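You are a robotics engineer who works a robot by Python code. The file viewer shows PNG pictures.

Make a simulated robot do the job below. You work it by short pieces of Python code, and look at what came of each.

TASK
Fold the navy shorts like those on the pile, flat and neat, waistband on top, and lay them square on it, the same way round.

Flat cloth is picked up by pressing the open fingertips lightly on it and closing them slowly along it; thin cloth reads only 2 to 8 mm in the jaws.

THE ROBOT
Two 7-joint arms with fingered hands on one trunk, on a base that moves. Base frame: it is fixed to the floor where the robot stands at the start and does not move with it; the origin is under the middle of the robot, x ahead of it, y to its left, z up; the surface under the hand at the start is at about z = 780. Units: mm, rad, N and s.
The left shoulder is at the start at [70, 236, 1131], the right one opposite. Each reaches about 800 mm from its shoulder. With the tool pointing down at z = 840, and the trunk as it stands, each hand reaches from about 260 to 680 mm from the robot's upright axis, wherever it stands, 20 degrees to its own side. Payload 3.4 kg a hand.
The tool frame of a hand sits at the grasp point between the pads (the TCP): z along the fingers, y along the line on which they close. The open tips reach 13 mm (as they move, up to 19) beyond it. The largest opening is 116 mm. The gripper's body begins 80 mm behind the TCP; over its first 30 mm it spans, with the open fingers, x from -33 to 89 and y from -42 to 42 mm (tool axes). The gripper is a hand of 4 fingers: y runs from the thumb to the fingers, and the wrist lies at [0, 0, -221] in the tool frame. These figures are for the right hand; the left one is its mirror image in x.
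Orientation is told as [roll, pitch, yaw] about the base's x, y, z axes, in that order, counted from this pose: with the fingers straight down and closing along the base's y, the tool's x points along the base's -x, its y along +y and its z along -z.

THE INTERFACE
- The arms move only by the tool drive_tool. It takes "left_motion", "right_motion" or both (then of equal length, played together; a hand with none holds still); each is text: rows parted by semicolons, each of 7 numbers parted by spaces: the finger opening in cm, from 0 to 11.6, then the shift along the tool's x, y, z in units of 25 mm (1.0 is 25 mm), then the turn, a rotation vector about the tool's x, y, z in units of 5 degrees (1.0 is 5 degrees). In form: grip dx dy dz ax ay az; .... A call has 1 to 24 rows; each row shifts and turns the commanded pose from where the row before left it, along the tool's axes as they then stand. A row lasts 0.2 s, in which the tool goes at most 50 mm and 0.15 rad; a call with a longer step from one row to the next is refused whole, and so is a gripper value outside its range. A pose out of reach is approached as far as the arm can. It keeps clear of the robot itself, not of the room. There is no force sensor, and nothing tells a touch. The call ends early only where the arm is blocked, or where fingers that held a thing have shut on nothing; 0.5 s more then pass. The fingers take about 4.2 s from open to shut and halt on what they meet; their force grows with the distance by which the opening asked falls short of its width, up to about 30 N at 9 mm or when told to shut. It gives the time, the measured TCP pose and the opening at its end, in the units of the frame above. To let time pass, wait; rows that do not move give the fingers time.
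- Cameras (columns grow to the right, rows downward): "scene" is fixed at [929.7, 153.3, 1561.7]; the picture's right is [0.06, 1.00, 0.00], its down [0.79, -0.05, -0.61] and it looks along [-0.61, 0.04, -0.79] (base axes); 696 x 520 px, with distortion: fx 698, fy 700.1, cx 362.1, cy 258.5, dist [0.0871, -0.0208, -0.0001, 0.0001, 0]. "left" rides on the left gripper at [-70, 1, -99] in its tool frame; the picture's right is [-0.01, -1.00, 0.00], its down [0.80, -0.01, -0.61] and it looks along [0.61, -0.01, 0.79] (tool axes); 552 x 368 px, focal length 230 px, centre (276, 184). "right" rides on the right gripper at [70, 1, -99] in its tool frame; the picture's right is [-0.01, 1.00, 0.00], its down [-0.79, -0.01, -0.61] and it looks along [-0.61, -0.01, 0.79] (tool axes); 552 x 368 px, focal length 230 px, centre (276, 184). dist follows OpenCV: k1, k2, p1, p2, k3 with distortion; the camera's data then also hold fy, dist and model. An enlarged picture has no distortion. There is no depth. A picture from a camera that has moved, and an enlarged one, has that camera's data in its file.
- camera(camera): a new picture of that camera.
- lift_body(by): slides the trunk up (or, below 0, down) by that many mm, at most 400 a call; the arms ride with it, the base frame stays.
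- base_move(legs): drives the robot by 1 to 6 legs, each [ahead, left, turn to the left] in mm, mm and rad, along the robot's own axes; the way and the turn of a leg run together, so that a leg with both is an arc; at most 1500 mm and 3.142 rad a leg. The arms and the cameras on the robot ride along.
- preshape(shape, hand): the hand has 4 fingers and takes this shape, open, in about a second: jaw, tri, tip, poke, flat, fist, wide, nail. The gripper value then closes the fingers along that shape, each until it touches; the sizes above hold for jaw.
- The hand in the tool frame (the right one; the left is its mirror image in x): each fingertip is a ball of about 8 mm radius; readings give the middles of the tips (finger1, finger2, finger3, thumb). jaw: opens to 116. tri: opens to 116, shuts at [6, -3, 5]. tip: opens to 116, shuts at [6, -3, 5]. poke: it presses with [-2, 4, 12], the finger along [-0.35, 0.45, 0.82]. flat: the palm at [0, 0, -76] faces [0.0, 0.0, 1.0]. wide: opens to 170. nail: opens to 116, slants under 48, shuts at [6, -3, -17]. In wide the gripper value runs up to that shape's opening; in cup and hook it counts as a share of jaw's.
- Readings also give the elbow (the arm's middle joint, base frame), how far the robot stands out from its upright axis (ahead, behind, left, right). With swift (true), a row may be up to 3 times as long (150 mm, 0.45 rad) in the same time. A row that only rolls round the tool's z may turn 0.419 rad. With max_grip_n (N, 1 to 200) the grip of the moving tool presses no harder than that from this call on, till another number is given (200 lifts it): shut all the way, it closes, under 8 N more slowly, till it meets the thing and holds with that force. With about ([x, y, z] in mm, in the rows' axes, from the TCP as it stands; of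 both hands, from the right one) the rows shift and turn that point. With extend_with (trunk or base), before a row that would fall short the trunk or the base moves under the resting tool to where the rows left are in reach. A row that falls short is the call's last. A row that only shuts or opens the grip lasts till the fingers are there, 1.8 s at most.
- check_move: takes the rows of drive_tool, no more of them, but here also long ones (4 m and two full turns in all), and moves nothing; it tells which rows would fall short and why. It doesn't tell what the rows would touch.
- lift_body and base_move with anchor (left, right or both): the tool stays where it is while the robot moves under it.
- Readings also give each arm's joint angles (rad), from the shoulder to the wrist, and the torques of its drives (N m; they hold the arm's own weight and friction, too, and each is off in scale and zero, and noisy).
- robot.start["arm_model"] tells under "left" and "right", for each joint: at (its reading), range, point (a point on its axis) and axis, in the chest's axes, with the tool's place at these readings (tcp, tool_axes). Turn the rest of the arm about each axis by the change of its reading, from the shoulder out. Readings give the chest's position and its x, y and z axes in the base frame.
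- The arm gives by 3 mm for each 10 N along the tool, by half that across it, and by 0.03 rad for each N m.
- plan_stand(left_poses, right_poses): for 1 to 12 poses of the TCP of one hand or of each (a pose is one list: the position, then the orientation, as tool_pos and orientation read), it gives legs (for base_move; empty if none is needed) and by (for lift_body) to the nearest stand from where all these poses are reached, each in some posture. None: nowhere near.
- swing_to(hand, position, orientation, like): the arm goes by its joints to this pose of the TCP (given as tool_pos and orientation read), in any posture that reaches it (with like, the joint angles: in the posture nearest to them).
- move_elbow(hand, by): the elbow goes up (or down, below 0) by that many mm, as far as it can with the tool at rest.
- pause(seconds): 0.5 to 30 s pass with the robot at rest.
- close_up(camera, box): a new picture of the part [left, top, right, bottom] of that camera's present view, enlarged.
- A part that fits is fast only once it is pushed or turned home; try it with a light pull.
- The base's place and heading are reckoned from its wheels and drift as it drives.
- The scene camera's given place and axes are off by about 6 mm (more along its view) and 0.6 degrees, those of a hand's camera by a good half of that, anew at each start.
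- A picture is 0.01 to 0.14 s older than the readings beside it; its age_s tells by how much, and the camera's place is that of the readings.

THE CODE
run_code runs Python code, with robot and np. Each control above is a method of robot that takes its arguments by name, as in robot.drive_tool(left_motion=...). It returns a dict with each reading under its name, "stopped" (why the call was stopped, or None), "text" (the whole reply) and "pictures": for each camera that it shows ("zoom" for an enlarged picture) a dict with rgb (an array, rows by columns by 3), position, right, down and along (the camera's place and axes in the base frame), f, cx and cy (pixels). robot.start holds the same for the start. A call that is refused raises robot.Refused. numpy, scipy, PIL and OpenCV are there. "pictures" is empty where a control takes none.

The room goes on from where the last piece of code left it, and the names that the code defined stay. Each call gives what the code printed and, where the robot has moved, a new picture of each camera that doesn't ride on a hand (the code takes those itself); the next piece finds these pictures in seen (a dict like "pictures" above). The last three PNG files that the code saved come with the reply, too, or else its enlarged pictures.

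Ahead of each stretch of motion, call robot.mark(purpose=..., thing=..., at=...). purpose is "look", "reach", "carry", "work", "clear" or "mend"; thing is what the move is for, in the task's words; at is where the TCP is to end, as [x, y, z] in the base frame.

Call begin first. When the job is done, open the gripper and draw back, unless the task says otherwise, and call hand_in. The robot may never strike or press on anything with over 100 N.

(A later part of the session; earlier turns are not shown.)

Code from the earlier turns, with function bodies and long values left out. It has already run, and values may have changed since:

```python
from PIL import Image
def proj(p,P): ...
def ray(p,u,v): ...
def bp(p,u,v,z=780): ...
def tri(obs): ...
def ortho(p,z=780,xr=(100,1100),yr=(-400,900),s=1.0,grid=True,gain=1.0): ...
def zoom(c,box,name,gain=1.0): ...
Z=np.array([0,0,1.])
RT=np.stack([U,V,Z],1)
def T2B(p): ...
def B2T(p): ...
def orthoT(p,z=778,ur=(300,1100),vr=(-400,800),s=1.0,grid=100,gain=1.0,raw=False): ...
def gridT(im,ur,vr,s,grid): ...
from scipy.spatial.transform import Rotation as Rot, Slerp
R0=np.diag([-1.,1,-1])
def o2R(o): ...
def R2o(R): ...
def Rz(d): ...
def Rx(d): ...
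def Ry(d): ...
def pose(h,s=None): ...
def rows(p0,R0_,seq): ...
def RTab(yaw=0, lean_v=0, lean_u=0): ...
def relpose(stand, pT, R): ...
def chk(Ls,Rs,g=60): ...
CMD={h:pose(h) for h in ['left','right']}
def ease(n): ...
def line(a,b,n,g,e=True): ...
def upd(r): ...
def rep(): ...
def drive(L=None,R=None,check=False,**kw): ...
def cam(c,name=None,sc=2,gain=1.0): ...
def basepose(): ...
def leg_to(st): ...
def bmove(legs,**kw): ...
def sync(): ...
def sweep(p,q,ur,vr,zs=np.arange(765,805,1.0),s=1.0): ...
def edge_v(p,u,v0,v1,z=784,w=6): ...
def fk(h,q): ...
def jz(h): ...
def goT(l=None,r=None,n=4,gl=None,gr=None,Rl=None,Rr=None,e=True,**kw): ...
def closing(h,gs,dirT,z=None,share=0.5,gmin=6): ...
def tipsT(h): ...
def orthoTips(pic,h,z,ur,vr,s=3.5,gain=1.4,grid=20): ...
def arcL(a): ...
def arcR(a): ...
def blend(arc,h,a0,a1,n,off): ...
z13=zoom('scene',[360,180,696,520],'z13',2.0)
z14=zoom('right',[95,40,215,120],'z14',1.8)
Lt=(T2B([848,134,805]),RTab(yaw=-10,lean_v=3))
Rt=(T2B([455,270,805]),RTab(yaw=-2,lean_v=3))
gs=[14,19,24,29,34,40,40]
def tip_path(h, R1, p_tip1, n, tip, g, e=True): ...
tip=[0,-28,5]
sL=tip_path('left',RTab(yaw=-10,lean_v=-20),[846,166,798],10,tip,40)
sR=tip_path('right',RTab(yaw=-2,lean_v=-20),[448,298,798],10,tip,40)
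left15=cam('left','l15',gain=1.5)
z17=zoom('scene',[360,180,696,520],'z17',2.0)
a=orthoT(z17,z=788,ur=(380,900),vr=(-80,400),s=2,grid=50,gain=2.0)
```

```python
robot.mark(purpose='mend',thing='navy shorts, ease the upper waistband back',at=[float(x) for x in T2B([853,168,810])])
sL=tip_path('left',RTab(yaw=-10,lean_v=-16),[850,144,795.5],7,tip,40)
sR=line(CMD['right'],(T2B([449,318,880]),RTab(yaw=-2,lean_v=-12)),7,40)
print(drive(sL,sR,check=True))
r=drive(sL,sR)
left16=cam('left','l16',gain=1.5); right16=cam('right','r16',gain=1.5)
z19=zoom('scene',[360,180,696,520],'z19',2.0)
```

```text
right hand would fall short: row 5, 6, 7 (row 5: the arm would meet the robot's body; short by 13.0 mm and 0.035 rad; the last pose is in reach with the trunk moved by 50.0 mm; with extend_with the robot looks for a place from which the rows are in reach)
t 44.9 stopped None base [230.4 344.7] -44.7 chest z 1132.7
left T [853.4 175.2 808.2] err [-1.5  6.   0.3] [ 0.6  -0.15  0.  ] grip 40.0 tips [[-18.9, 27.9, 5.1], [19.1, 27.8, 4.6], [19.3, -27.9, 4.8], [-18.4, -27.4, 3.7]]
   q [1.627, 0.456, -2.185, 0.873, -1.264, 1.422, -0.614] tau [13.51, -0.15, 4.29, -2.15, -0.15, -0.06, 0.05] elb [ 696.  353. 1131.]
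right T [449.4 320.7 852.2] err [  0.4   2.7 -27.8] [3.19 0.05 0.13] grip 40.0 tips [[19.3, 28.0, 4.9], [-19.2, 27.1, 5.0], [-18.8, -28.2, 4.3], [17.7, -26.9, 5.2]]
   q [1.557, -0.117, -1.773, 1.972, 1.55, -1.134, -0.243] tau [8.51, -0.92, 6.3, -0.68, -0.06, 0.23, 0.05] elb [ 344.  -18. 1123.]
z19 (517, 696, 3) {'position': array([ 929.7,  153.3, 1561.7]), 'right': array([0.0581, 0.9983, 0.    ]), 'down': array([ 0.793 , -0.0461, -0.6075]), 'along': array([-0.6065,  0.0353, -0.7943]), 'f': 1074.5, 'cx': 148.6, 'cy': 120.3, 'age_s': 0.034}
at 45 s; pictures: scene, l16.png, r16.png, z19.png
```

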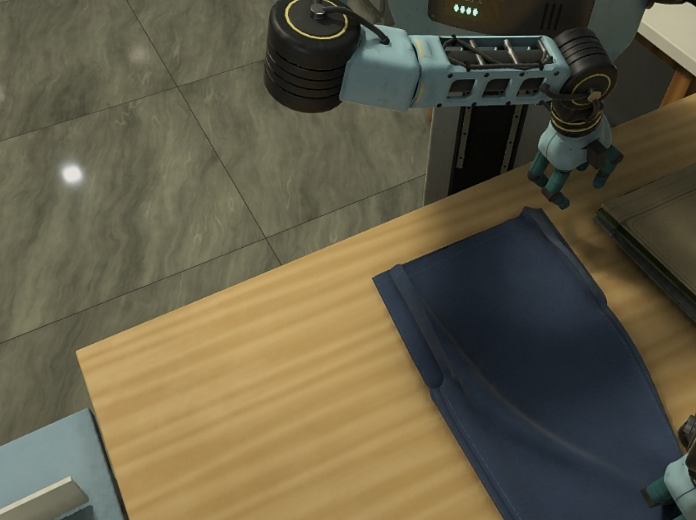

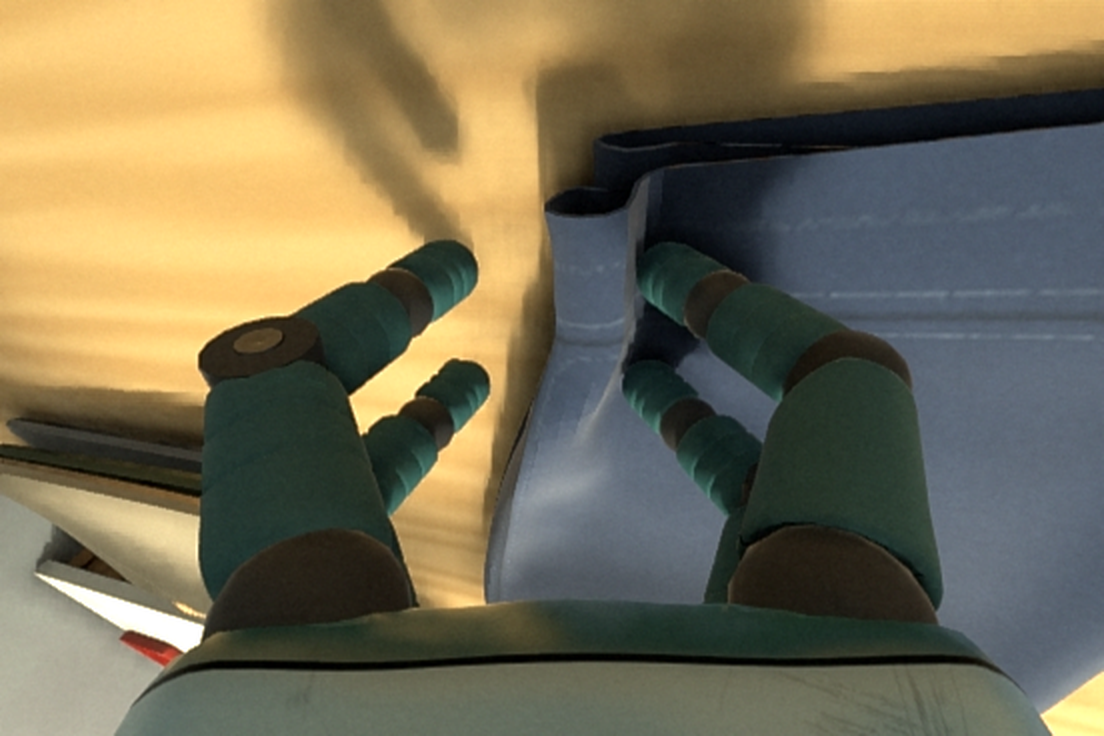

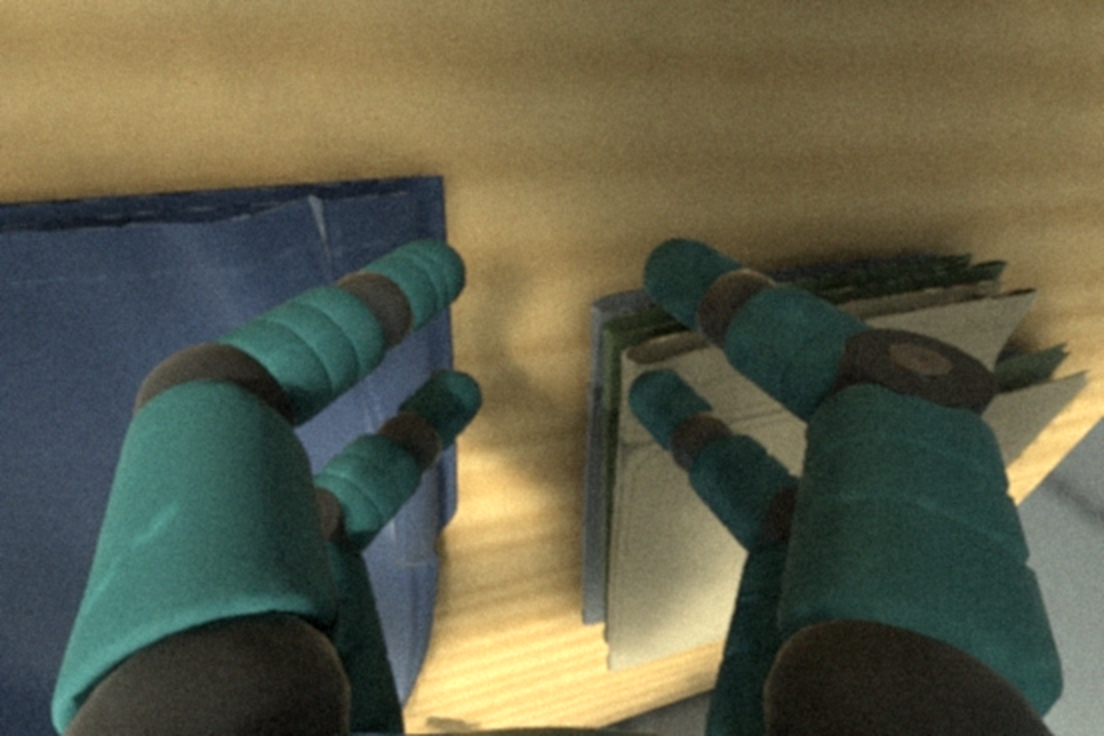

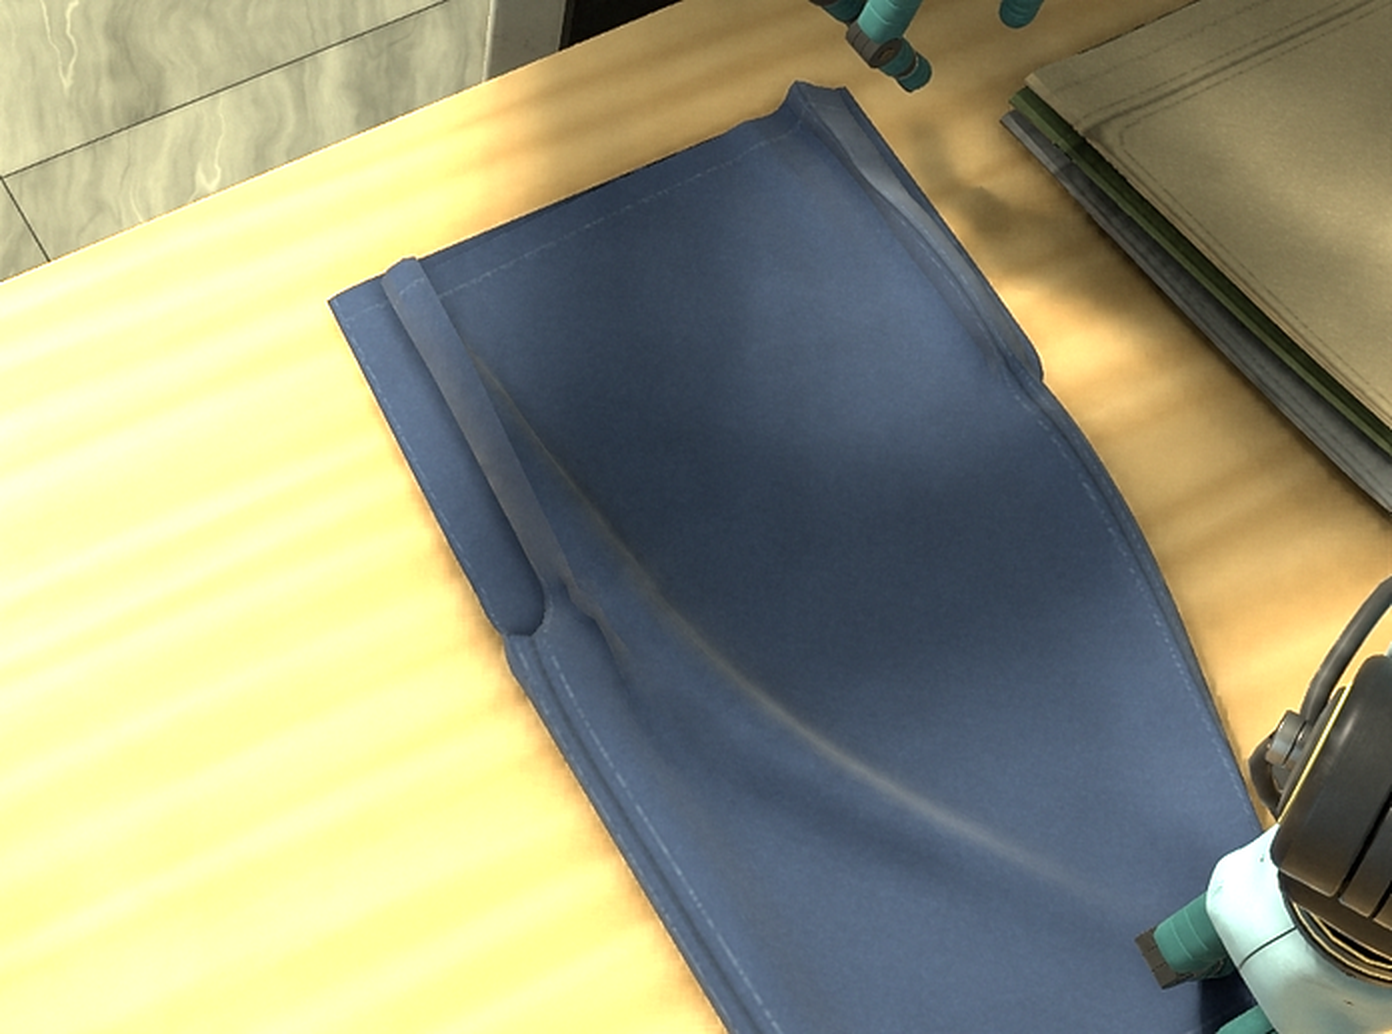

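```python
sync()
def ft(o):
    X,e=tri(o); return B2T(X).round(1),e
print('lower inner hem corner',ft([(z14,109/2,121/2),(z13,328/2,300/2)]))
print('roll top right',ft([(z14,353/2,298/2),(z13,415/2,260/2)]))
print('roll left',ft([(z14,218/2,288/2),(z13,383/2,277/2)]))
print('outer ridge',ft([(right16,312/2,197/2),(z19,798/2,82/2)]))
print('lower outer hem corner',ft([(right16,443/2,176/2),(z19,847/2,88/2)]))
z20=zoom('scene',[365,245,465,325],'z20',2.2)
z21=zoom('scene',[495,190,615,310],'z21',2.2)
z22=zoom('right',[100,70,250,170],'z22',1.8)
```

```text
lower inner hem corner (array([412.6,  22.9, 783. ]), [array([32.5, 26.4]), array([-5.5, -4.3])])
roll top right (array([424.7,  60.1, 802.4]), [array([29.8, 24.3]), array([-5.4, -3.6])])
roll left (array([424.4,  43.9, 800.2]), [array([31.8, 25. ]), array([-5.5, -4. ])])
outer ridge (array([421.3, 270.1, 802.3]), [array([9.9, 6.5]), array([-6.1, -1.3])])
lower outer hem corner (array([423.3, 306.2, 779. ]), [array([4.1, 2.7]), array([-3.3, -0.1])])
z20 (517, 696, 3) {'position': array([ 929.7,  153.3, 1561.7]), 'right': array([0.0581, 0.9983, 0.    ]), 'down': array([ 0.793 , -0.0461, -0.6075]), 'along': array([-0.6065,  0.0353, -0.7943]), 'f': 4531.3, 'cx': 5.1, 'cy': 87.2, 'age_s': 0.034}
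z21 (517, 696, 3) {'position': array([ 929.7,  153.3, 1561.7]), 'right': array([0.0581, 0.9983, 0.    ]), 'down': array([ 0.793 , -0.0461, -0.6075]), 'along': array([-0.6065,  0.0353, -0.7943]), 'f': 3030.2, 'cx': -482.3, 'cy': 295.1, 'age_s': 0.034}
z22 (368, 552, 3) {'position': array([218.4, 430.5, 947.9]), 'right': array([-0.3676,  0.8916,  0.2646]), 'down': array([0.8018, 0.1597, 0.5758]), 'along': array([ 0.4711,  0.4239, -0.7736]), 'f': 845.6, 'cx': 647.7, 'cy': 419.5, 'age_s': 0.037}
at 45 s; pictures: z20.png, z21.png, z22.png
```

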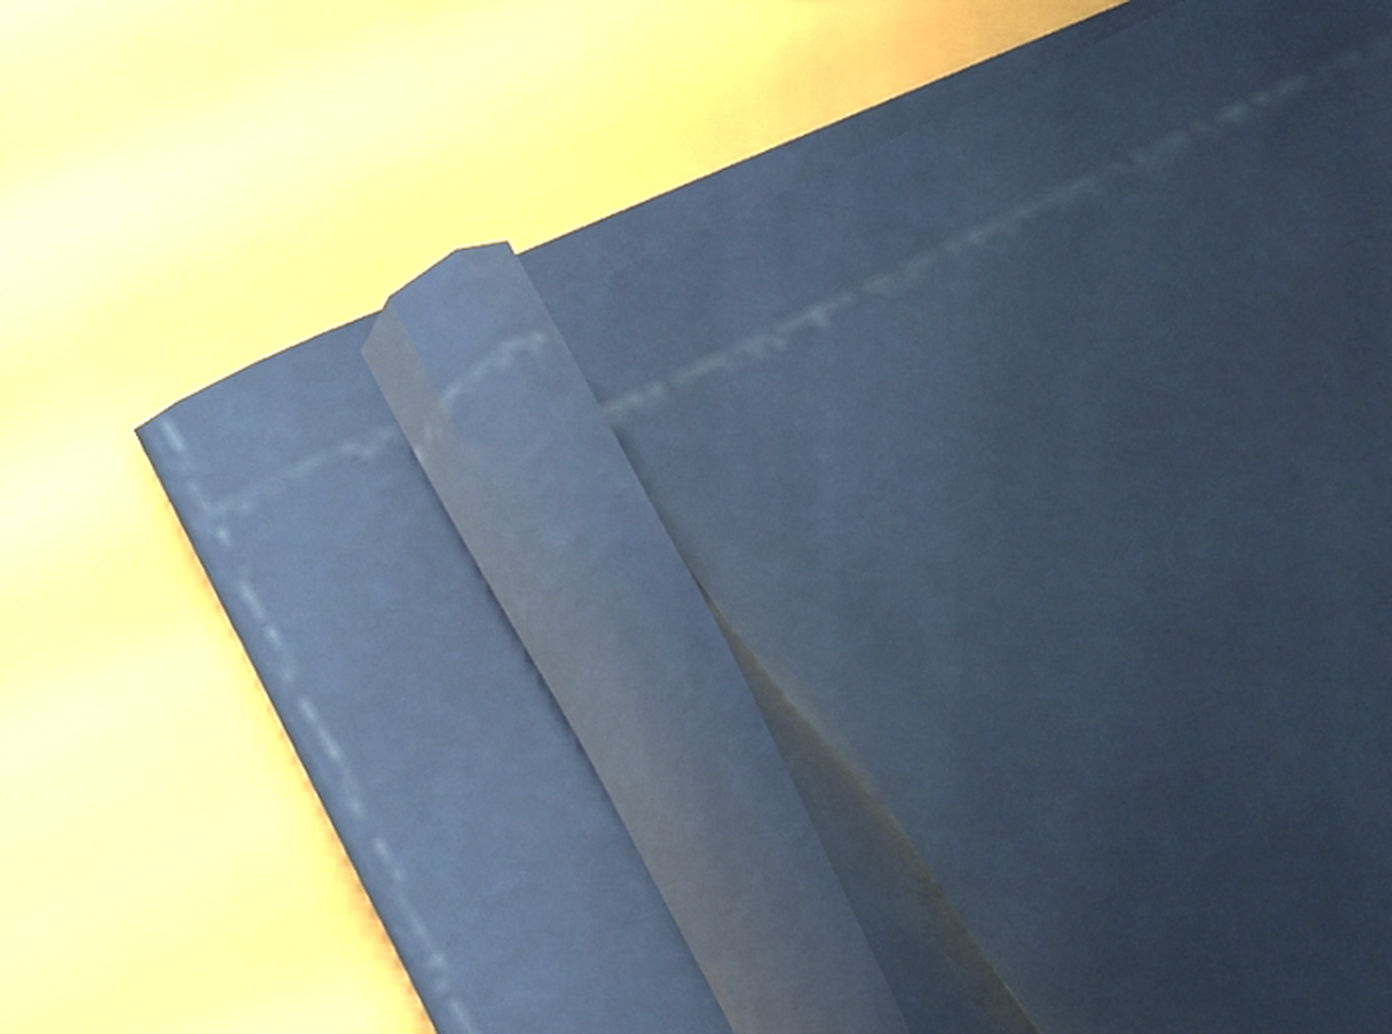

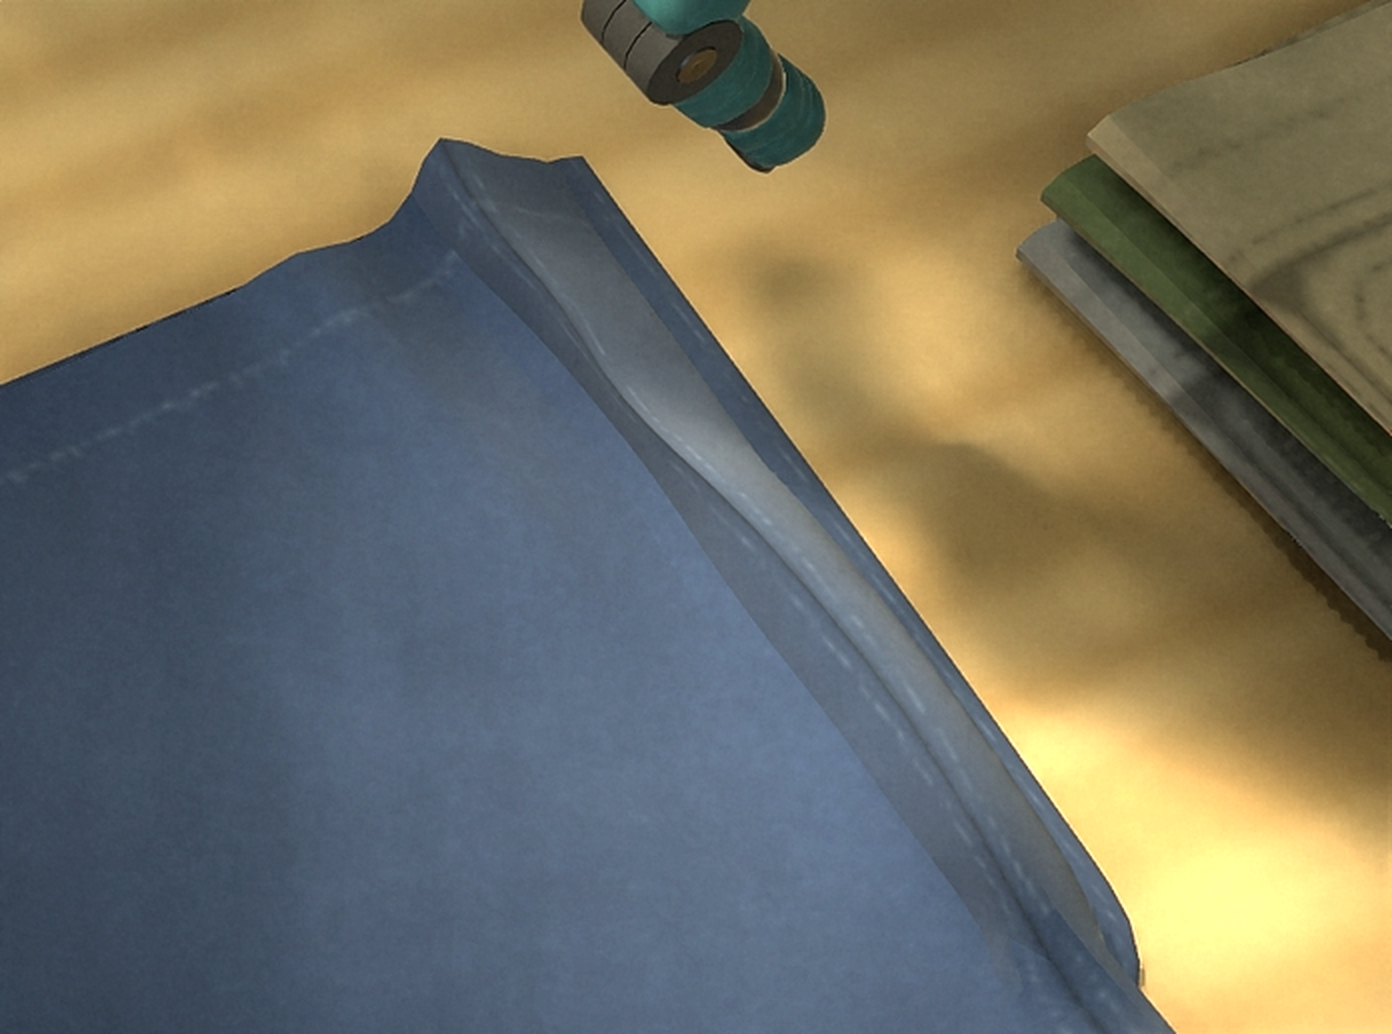

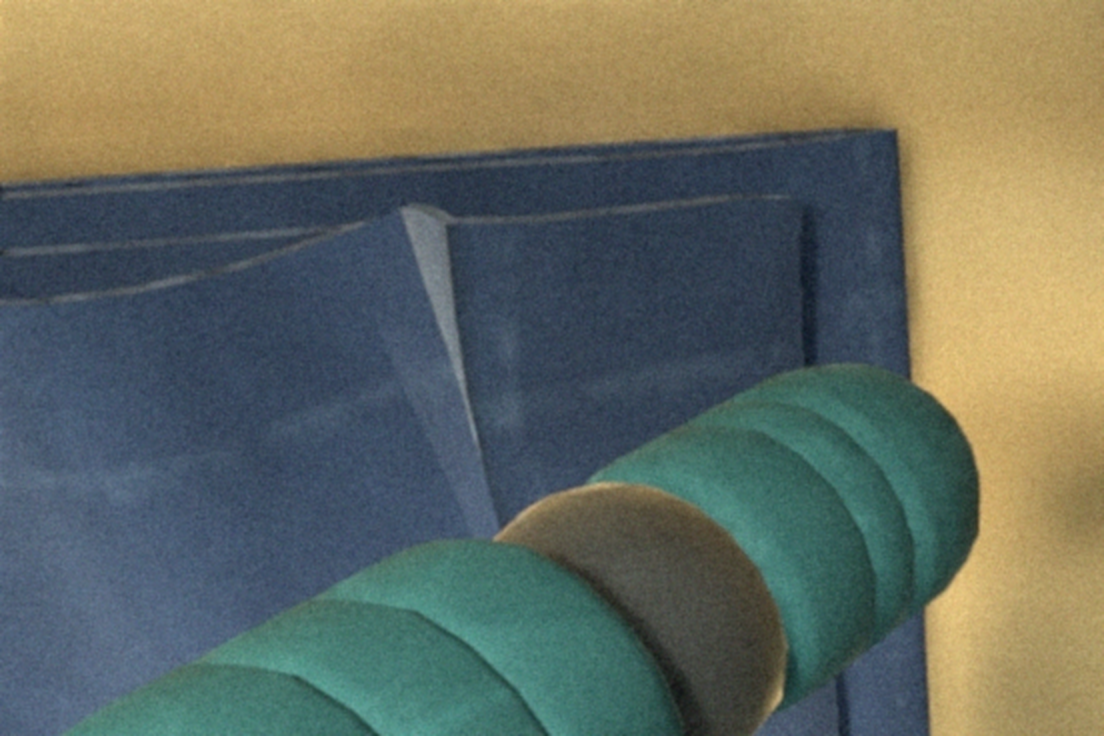

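```python
def safe(L=None,R=None,**kw):
    t=drive(L,R,check=True)
    if 'every row is in reach' not in t:
        print('NOT RUN:',t); return None
    return drive(L,R,**kw)
from scipy.interpolate import CubicSpline, PchipInterpolator
def spline(h,way,n,g,w=None):
    # smooth path from the commanded pose through table-frame way points [(p,R),...]
    P=np.array([CMD[h][0]]+[T2B(p) for p,_ in way]); Rs=[CMD[h][1]]+[R for _,R in way]
    d=np.linalg.norm(np.diff(P,axis=0),axis=1)+1e-3 if w is None else np.array(w,float)
    s=np.r_[0,np.cumsum(d)]/d.sum(); s[-1]=1
    f=PchipInterpolator(s,P); sl=Slerp(s,Rot.from_matrix(Rs))
    gs=g if hasattr(g,'__len__') else [g]*n
    return [(f(t),sl(min(t,1)).as_matrix(),gg) for t,gg in zip(ease(n),gs)]
Rr=RTab(yaw=-2,lean_v=-6)
sR=spline('right',[([453,256,832],Rr),([455,240,798.5],Rr)],9,6)
sL=spline('left',[([851,170,850],RTab(yaw=-8,lean_v=-10)),([835,150,930],RTab(yaw=0,lean_v=0))],9,40)
robot.mark(purpose='mend',thing='navy shorts, smooth the upper leg',at=[float(x) for x in T2B([455,290,797])])
r=safe(sL,sR)
left17=cam('left','l17',gain=1.5); right17=cam('right','r17',gain=1.5)
```

```text
t 47.5 stopped None base [230.4 344.7] -44.7 chest z 1129.6
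left T [835.2 149.5 930.6] err [ 0.2 -0.5  0.6] [ 0.11  0.17 -0.02] grip 40.3 tips [[-18.9, 27.9, 5.1], [19.1, 27.8, 4.6], [19.3, -27.9, 4.8], [-17.5, -27.9, 4.5]]
   q [1.923, 0.712, -2.073, 1.262, -1.232, 1.41, -0.333] tau [11.38, -2.26, 6.23, -2.45, 0.0, 0.02, 0.03] elb [ 710.  426. 1194.]
right T [454.7 240.  798.8] err [-0.3  0.   0.3] [-0.1  -0.03 -0.09] grip 5.5 tips [[19.2, 10.9, 5.3], [-19.5, 11.3, 4.6], [-18.5, -9.3, 4.5], [17.9, -9.2, 3.7]]
   q [1.59, -0.023, -1.932, 1.965, 1.48, -1.133, -0.325] tau [9.17, -0.28, 5.23, -1.67, -0.3, -0.14, 0.02] elb [ 328.  -40. 1125.]
at 47 s; pictures: scene, l17.png, r17.png
```

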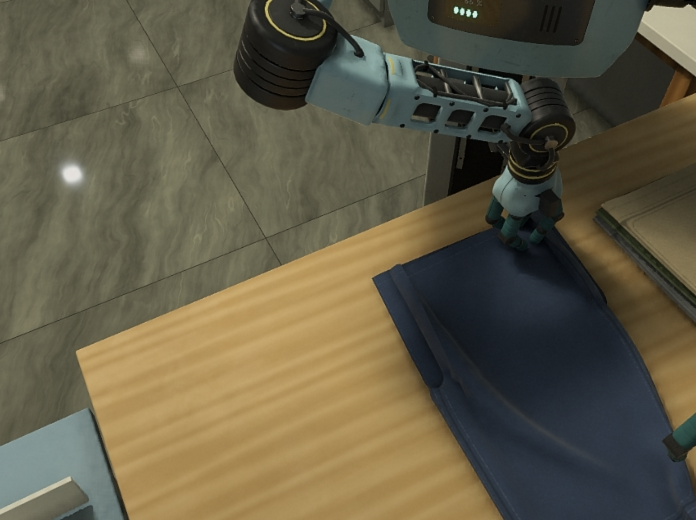

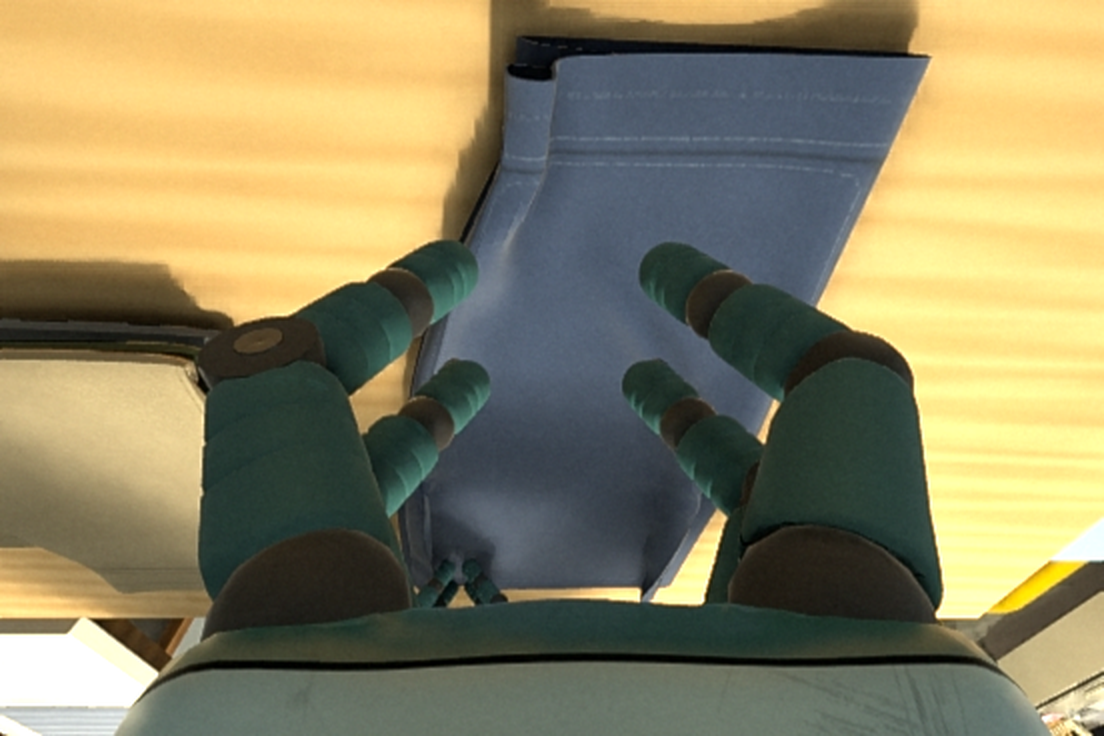

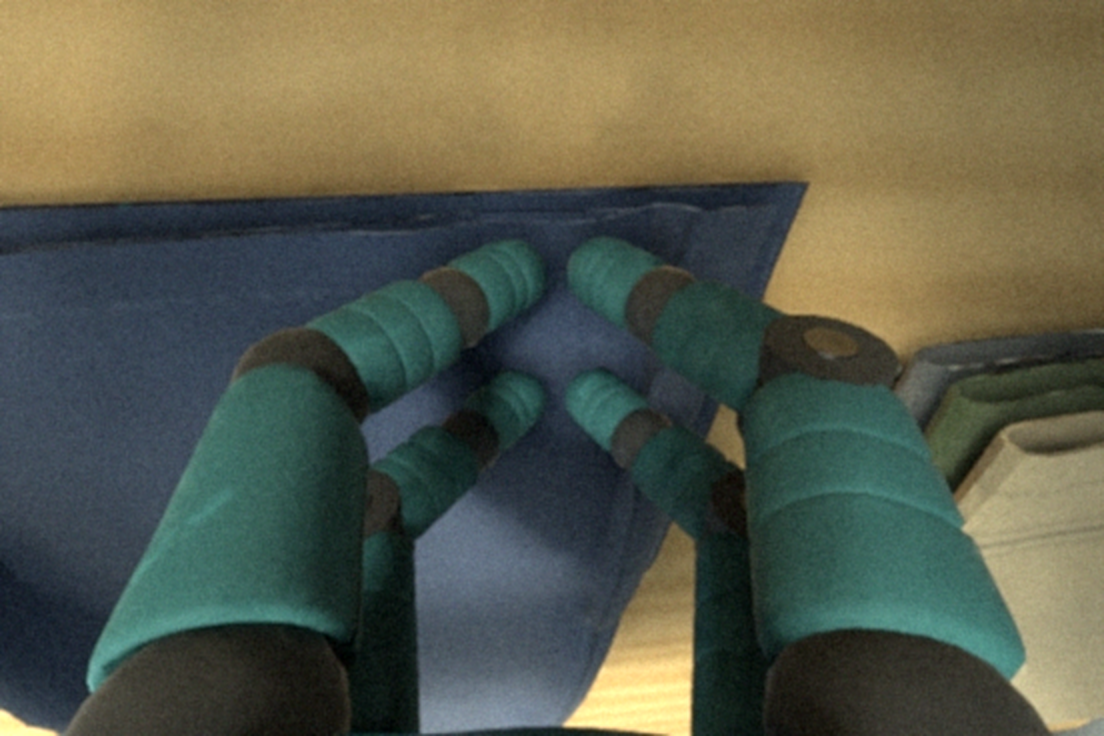

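```python
sR=spline('right',[([455,244,797],Rr),([454,282,797],RTab(yaw=-2,lean_v=-8))],9,6)
r=safe(None,sR)
right18=cam('right','r18',gain=1.5)
z23=zoom('scene',[360,180,696,520],'z23',2.0)
```

```text
t 49.9 stopped None base [230.4 344.7] -44.7 chest z 1129.5
left T [835.4 149.1 930.3] err [ 0.4 -0.9  0.3] [ 0.17  0.29 -0.08] grip 40.3 tips [[-18.9, 27.9, 5.1], [19.1, 27.8, 4.6], [19.3, -27.9, 4.8], [-17.5, -27.9, 4.5]]
   q [1.923, 0.712, -2.073, 1.262, -1.232, 1.41, -0.333] tau [12.05, -1.91, 5.78, -1.92, -0.06, -0.11, 0.06] elb [ 710.  426. 1194.]
right T [454.5 280.5 799. ] err [ 0.5 -1.5  2. ] [-0.61 -0.08 -0.33] grip 5.2 tips [[19.2, 10.9, 5.3], [-19.5, 11.3, 4.6], [-19.3, -11.1, 4.2], [18.9, -10.9, 4.9]]
   q [1.553, -0.129, -1.909, 1.922, 1.468, -1.138, -0.251] tau [7.14, -2.09, 4.92, 0.08, 0.28, 0.45, 0.06] elb [ 344.  -16. 1115.]
z23 (517, 696, 3) {'position': array([ 929.7,  153.3, 1561.7]), 'right': array([0.0581, 0.9983, 0.    ]), 'down': array([ 0.793 , -0.0461, -0.6075]), 'along': array([-0.6065,  0.0353, -0.7943]), 'f': 1074.5, 'cx': 148.6, 'cy': 120.3, 'age_s': 0.036}
at 50 s; pictures: scene, r18.png, z23.png
```

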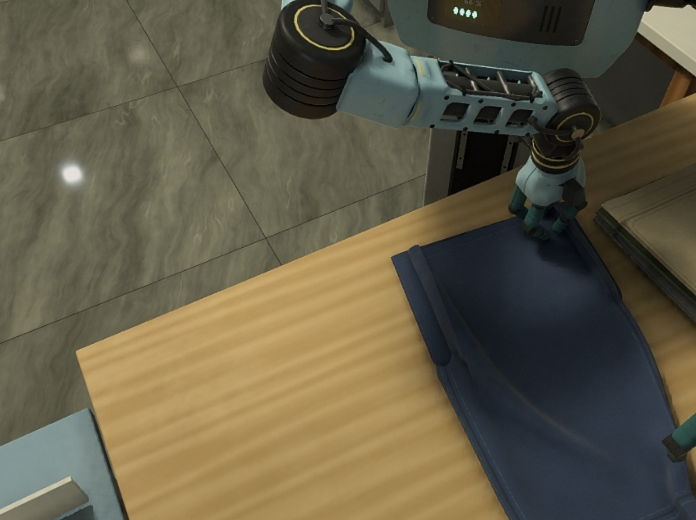

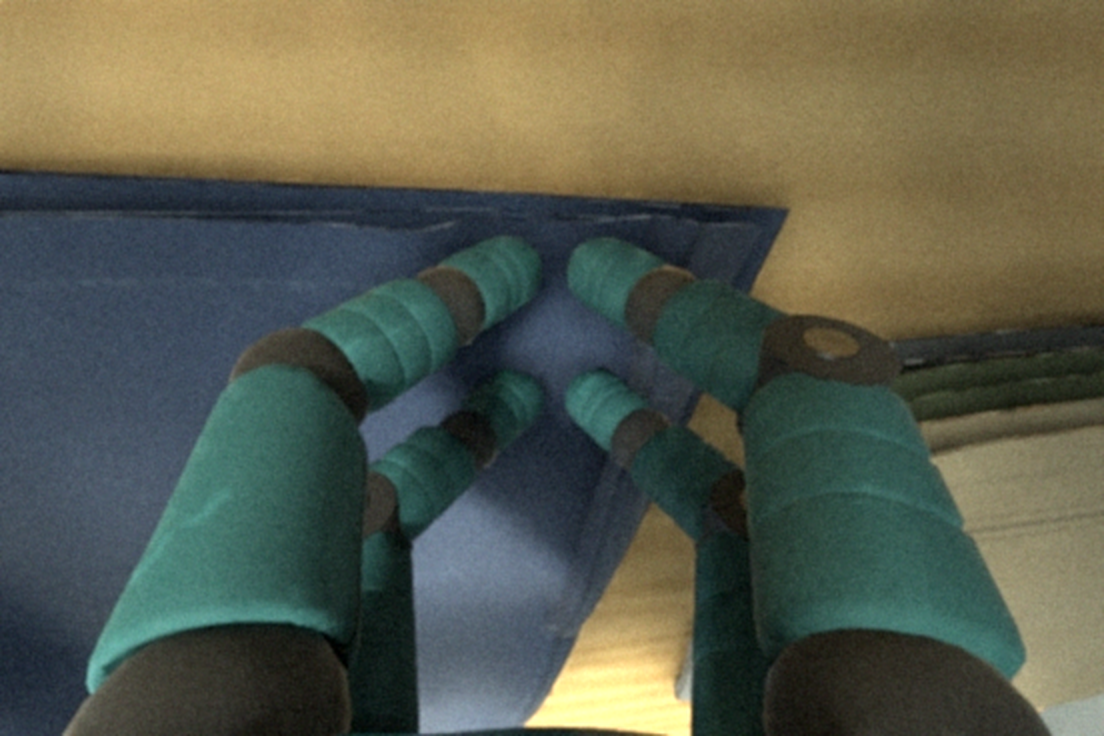

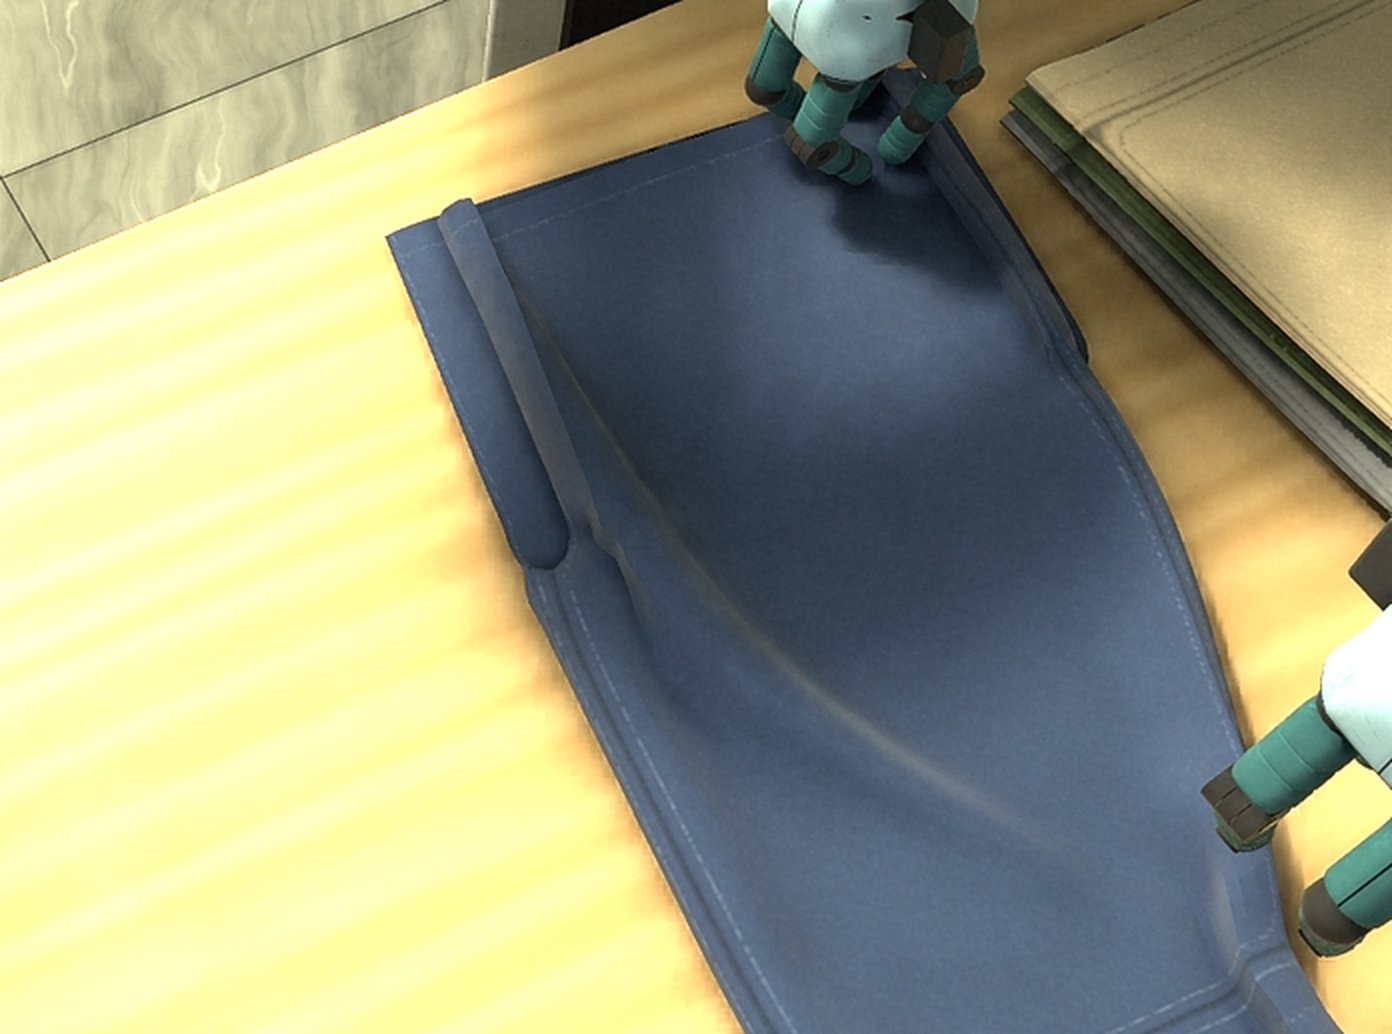

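```python
left18=cam('left','l18',gain=1.5)
z24=zoom('left',[225,0,495,130],'z24',1.7)
a=orthoT(left18,z=790,ur=(380,930),vr=(-80,400),s=1.6,grid=50,gain=1.5); b=orthoT(z23,z=788,ur=(380,930),vr=(-80,400),s=1.6,grid=50,gain=2.0)
im=Image.new('RGB',(a.width*2,a.height)); im.paste(a,(0,0)); im.paste(b,(a.width,0)); im.save('a.png')
```

```text
z24 (368, 552, 3) {'position': array([ 757.1,  518.8, 1029.4]), 'right': array([ 0.4286, -0.9035, -0.0053]), 'down': array([-0.7146, -0.3427,  0.6098]), 'along': array([-0.5527, -0.2576, -0.7925]), 'f': 469.8, 'cx': 104.3, 'cy': 376.2, 'age_s': 0.033}
at 50 s; pictures: l18.png, z24.png, a.png
```

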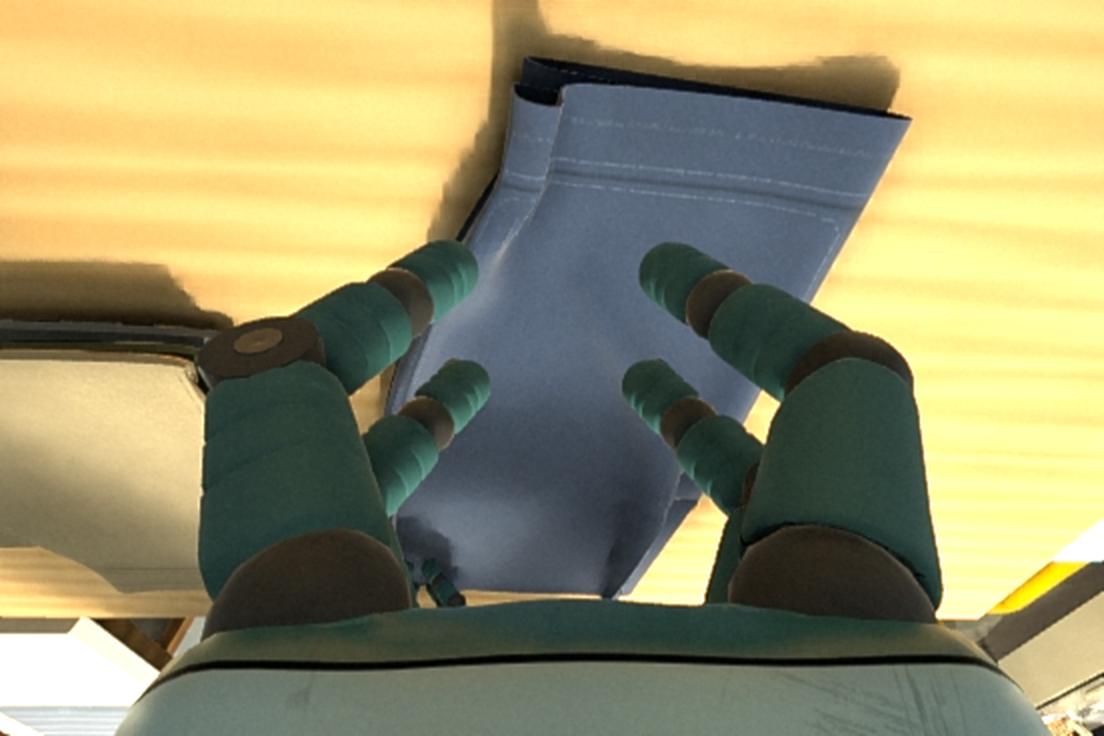

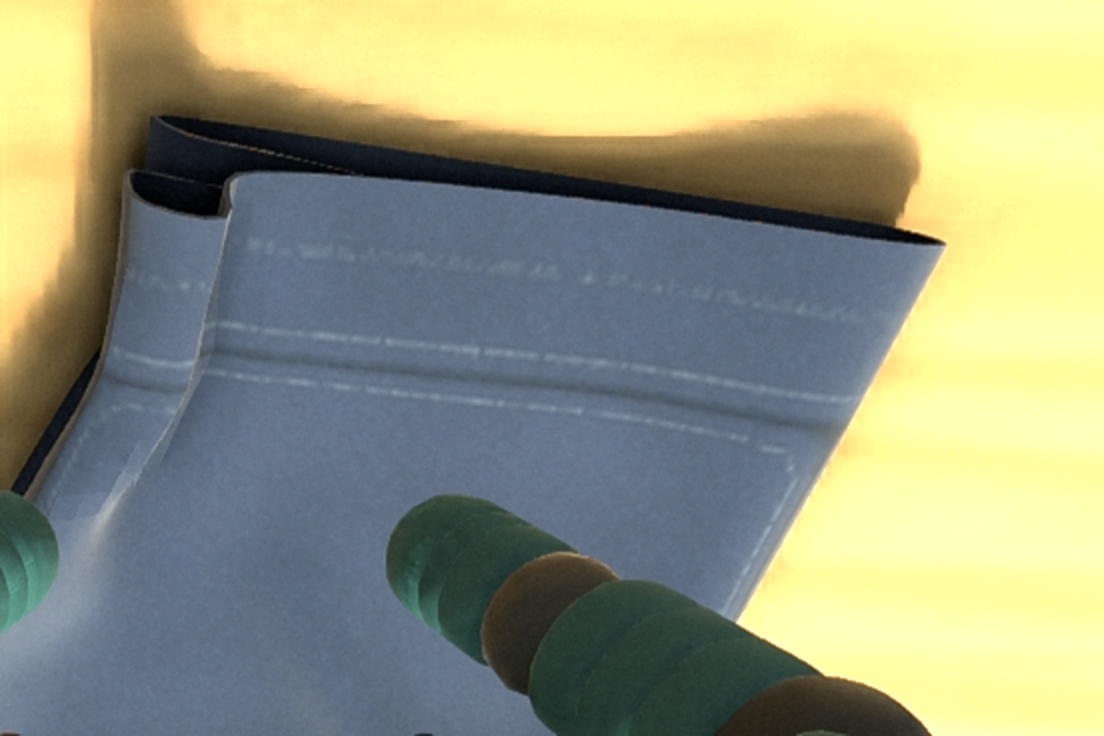

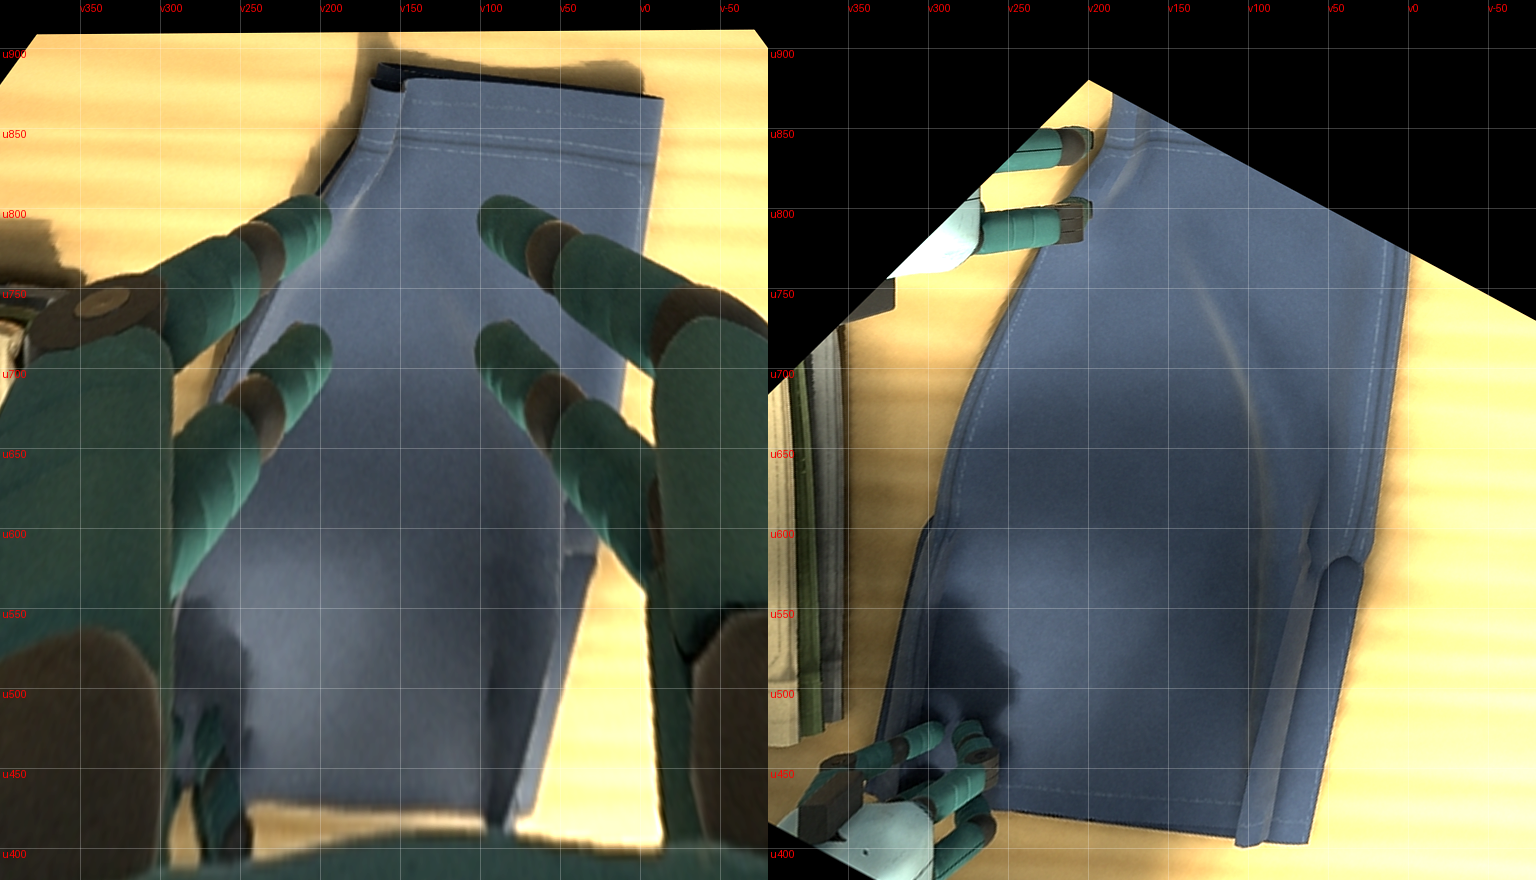

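```python
PH=-6.5
ga=np.array([np.cos(np.radians(PH)),np.sin(np.radians(PH)),0]); gb=np.array([-ga[1],ga[0],0])
W0=np.array([869,-10,0.])
def G(a,b,z): return W0+a*ga+b*gb+z*Z
def RG(lean_b=0,lean_a=0,yaw=90):
    return RT@Rz(PH)@Rx(-lean_b)@Ry(lean_a)@Rz(yaw)@R0
for stC in [(290,145,PH),(320,140,PH)]:
  for (bR,bL,ln) in [(27,153,0),(27,153,4),(27,153,8),(22,158,4)]:
    Ls=[relpose(stC,G(-30,bL+40,930),RG(ln)),relpose(stC,G(-30,bL,795),RG(ln))]
    Rs=[relpose(stC,G(-30,bR-40,930),RG(-ln)),relpose(stC,G(-30,bR,795),RG(-ln))]
    print(stC,bR,bL,ln,chk(Ls,Rs)[:420])
```

```text
(290, 145, -6.5) 27 153 0 every row is in reach
(290, 145, -6.5) 27 153 4 every row is in reach
(290, 145, -6.5) 27 153 8 every row is in reach
(290, 145, -6.5) 22 158 4 every row is in reach
(320, 140, -6.5) 27 153 0 every row is in reach
(320, 140, -6.5) 27 153 4 every row is in reach
(320, 140, -6.5) 27 153 8 every row is in reach
(320, 140, -6.5) 22 158 4 every row is in reach
at 50 s; pictures: scene
```

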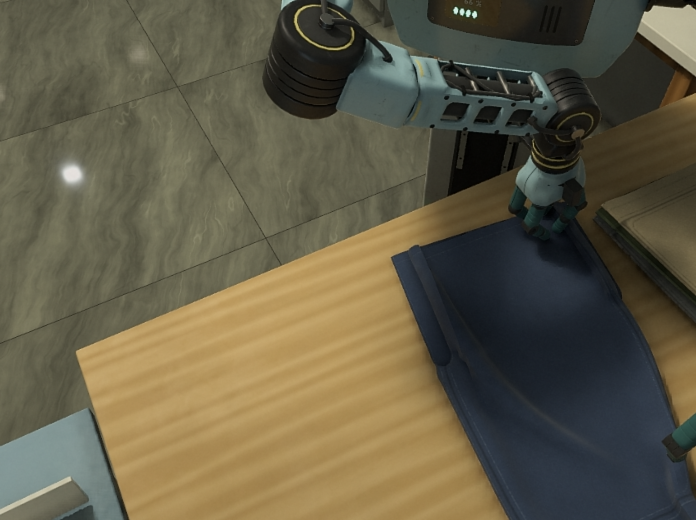

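```python
stC=(295,143,PH)
Ls=[relpose(stC,G(-30,130,930),RG(0)),relpose(stC,G(-30,100,795),RG(0))]
Rs=[relpose(stC,G(-30,-10,930),RG(0)),relpose(stC,G(-30,50,795),RG(0))]
print('overlap test',chk(Ls,Rs)[:300])
pl,Rl=relpose(stC,G(-30,165,885),RG(4)); pr,Rr=relpose(stC,G(-30,10,885),RG(-4))
sL=spline('left',[(B2T(pl),Rl)],16,66)
sR=spline('right',[([456,270,835],CMD['right'][1]),([490,130,900],RTab(yaw=15,lean_v=-6)),(B2T(pr),Rr)],16,[6,6,6]+[66]*13,w=[70,150,260])
robot.mark(purpose='reach',thing='navy shorts, waistband',at=[float(x) for x in T2B(G(-30,90,795))])
r=safe(sL,sR)
if r is not None:
    lg=leg_to(stC); print(lg)
    r=bmove([lg]); sync()
    left19=cam('left','l19',gain=1.5); right19=cam('right','r19',gain=1.5)
```

```text
overlap test left hand would fall short: row 2 (row 2: the arm would meet the other arm; short by 35.0 mm and 0.0 rad; another posture of the arm reaches the last pose; with extend_with the robot looks for a place from which the rows are in reach) | right hand would fall short: row 2 (row 2: the arm would meet t
Traceback (most recent call last):
  File "code39", line 10, in <module>
    r=safe(sL,sR)
  File "code35", line 6, in safe
    return drive(L,R,**kw)
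  File "code8", line 25, in drive
    r=robot.drive_tool(**kw); upd(r)
Refused: row 7 steps farther than a row can; nothing moved
at 50 s; pictures: scene
```

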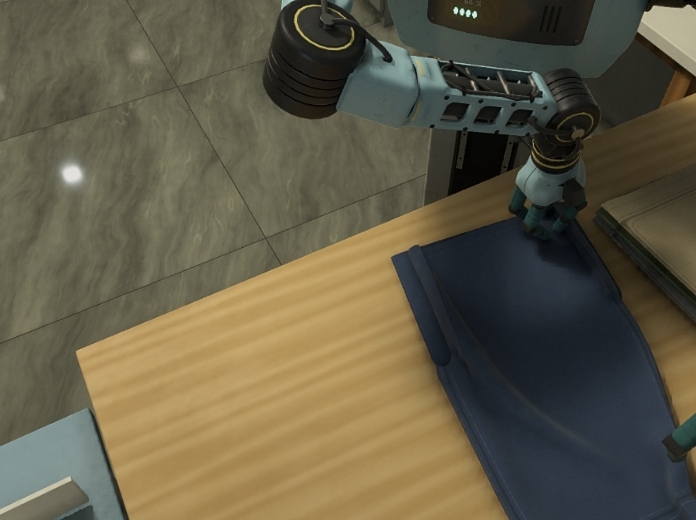

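```python
def steps(h,seq):
    p,R=CMD[h]; m=0;a=0
    for q,Q,_ in seq:
        m=max(m,np.linalg.norm(q-p)); a=max(a,Rot.from_matrix(R.T@Q).magnitude()); p,R=q,Q
    return round(m,1),round(a,3)
n=19
sL=spline('left',[(B2T(pl),Rl)],n,66)
sR=spline('right',[([456,270,835],CMD['right'][1]),([490,130,900],RTab(yaw=15,lean_v=-6)),(B2T(pr),Rr)],n,[6,6,6,6]+[66]*(n-4),w=[60,160,260])
print(steps('left',sL),steps('right',sR))
r=safe(sL,sR)
if r is not None:
    lg=leg_to(stC); print(lg)
    r=bmove([lg]); sync()
    left19=cam('left','l19',gain=1.5); right19=cam('right','r19',gain=1.5)
```

```text
(np.float64(16.9), 0.063) (np.float64(41.8), 0.078)
t 54.9 stopped None base [230.4 344.7] -44.7 chest z 1131.6
left T [681.7   7.  885.7] err [ 0.2 -0.8  0.7] [ 0.24 -0.07  0.12] grip 65.1 tips [[-18.6, 42.0, 5.7], [18.7, 41.5, 4.3], [19.5, -40.6, 5.2], [-18.1, -41.1, 4.5]]
   q [1.826, 0.281, -2.072, 1.21, -1.127, 1.227, 0.796] tau [13.08, -0.56, 5.13, -2.58, 0.02, -0.09, 0.07] elb [ 668.  314. 1187.]
right T [ 571.7 -102.4  885.5] err [-0.8 -0.1  0.5] [ 0.21 -0.05  0.02] grip 65.5 tips [[19.4, 41.0, 4.7], [-19.0, 40.4, 4.0], [-19.2, -41.3, 4.6], [19.5, -40.8, 4.7]]
   q [1.618, 0.344, -1.723, 1.211, 1.707, -1.401, -2.293] tau [15.58, -0.73, 6.16, -1.96, -0.07, -0.03, 0.1] elb [ 254. -105. 1140.]
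[148.2, -156.9, 0.6669]
t 57.5 stopped None base [286.4 144.8] -6.8 chest z 1131.6
left T [854.2 159.3 884.8] err [ 4.8  2.9 -0.2] [0.24 0.15 0.29] grip 65.1 tips [[-18.6, 42.0, 5.7], [18.7, 41.5, 4.3], [19.5, -40.6, 5.2], [-18.1, -41.1, 4.5]]
   q [1.826, 0.283, -2.072, 1.211, -1.127, 1.225, 0.796] tau [13.18, -0.05, 5.35, -2.2, -0.05, -0.15, 0.12] elb [ 654.  392. 1186.]
right T [835.7   4.9 885.3] err [4.6 2.4 0.3] [0.19 0.09 0.19] grip 65.5 tips [[19.4, 41.0, 4.7], [-19.0, 40.4, 4.0], [-19.2, -41.3, 4.6], [19.5, -40.8, 4.7]]
   q [1.618, 0.342, -1.723, 1.208, 1.709, -1.403, -2.293] tau [14.87, -0.2, 6.21, -1.65, -0.14, -0.01, 0.12] elb [ 587. -193. 1140.]
at 57 s; pictures: scene, l19.png, r19.png
```

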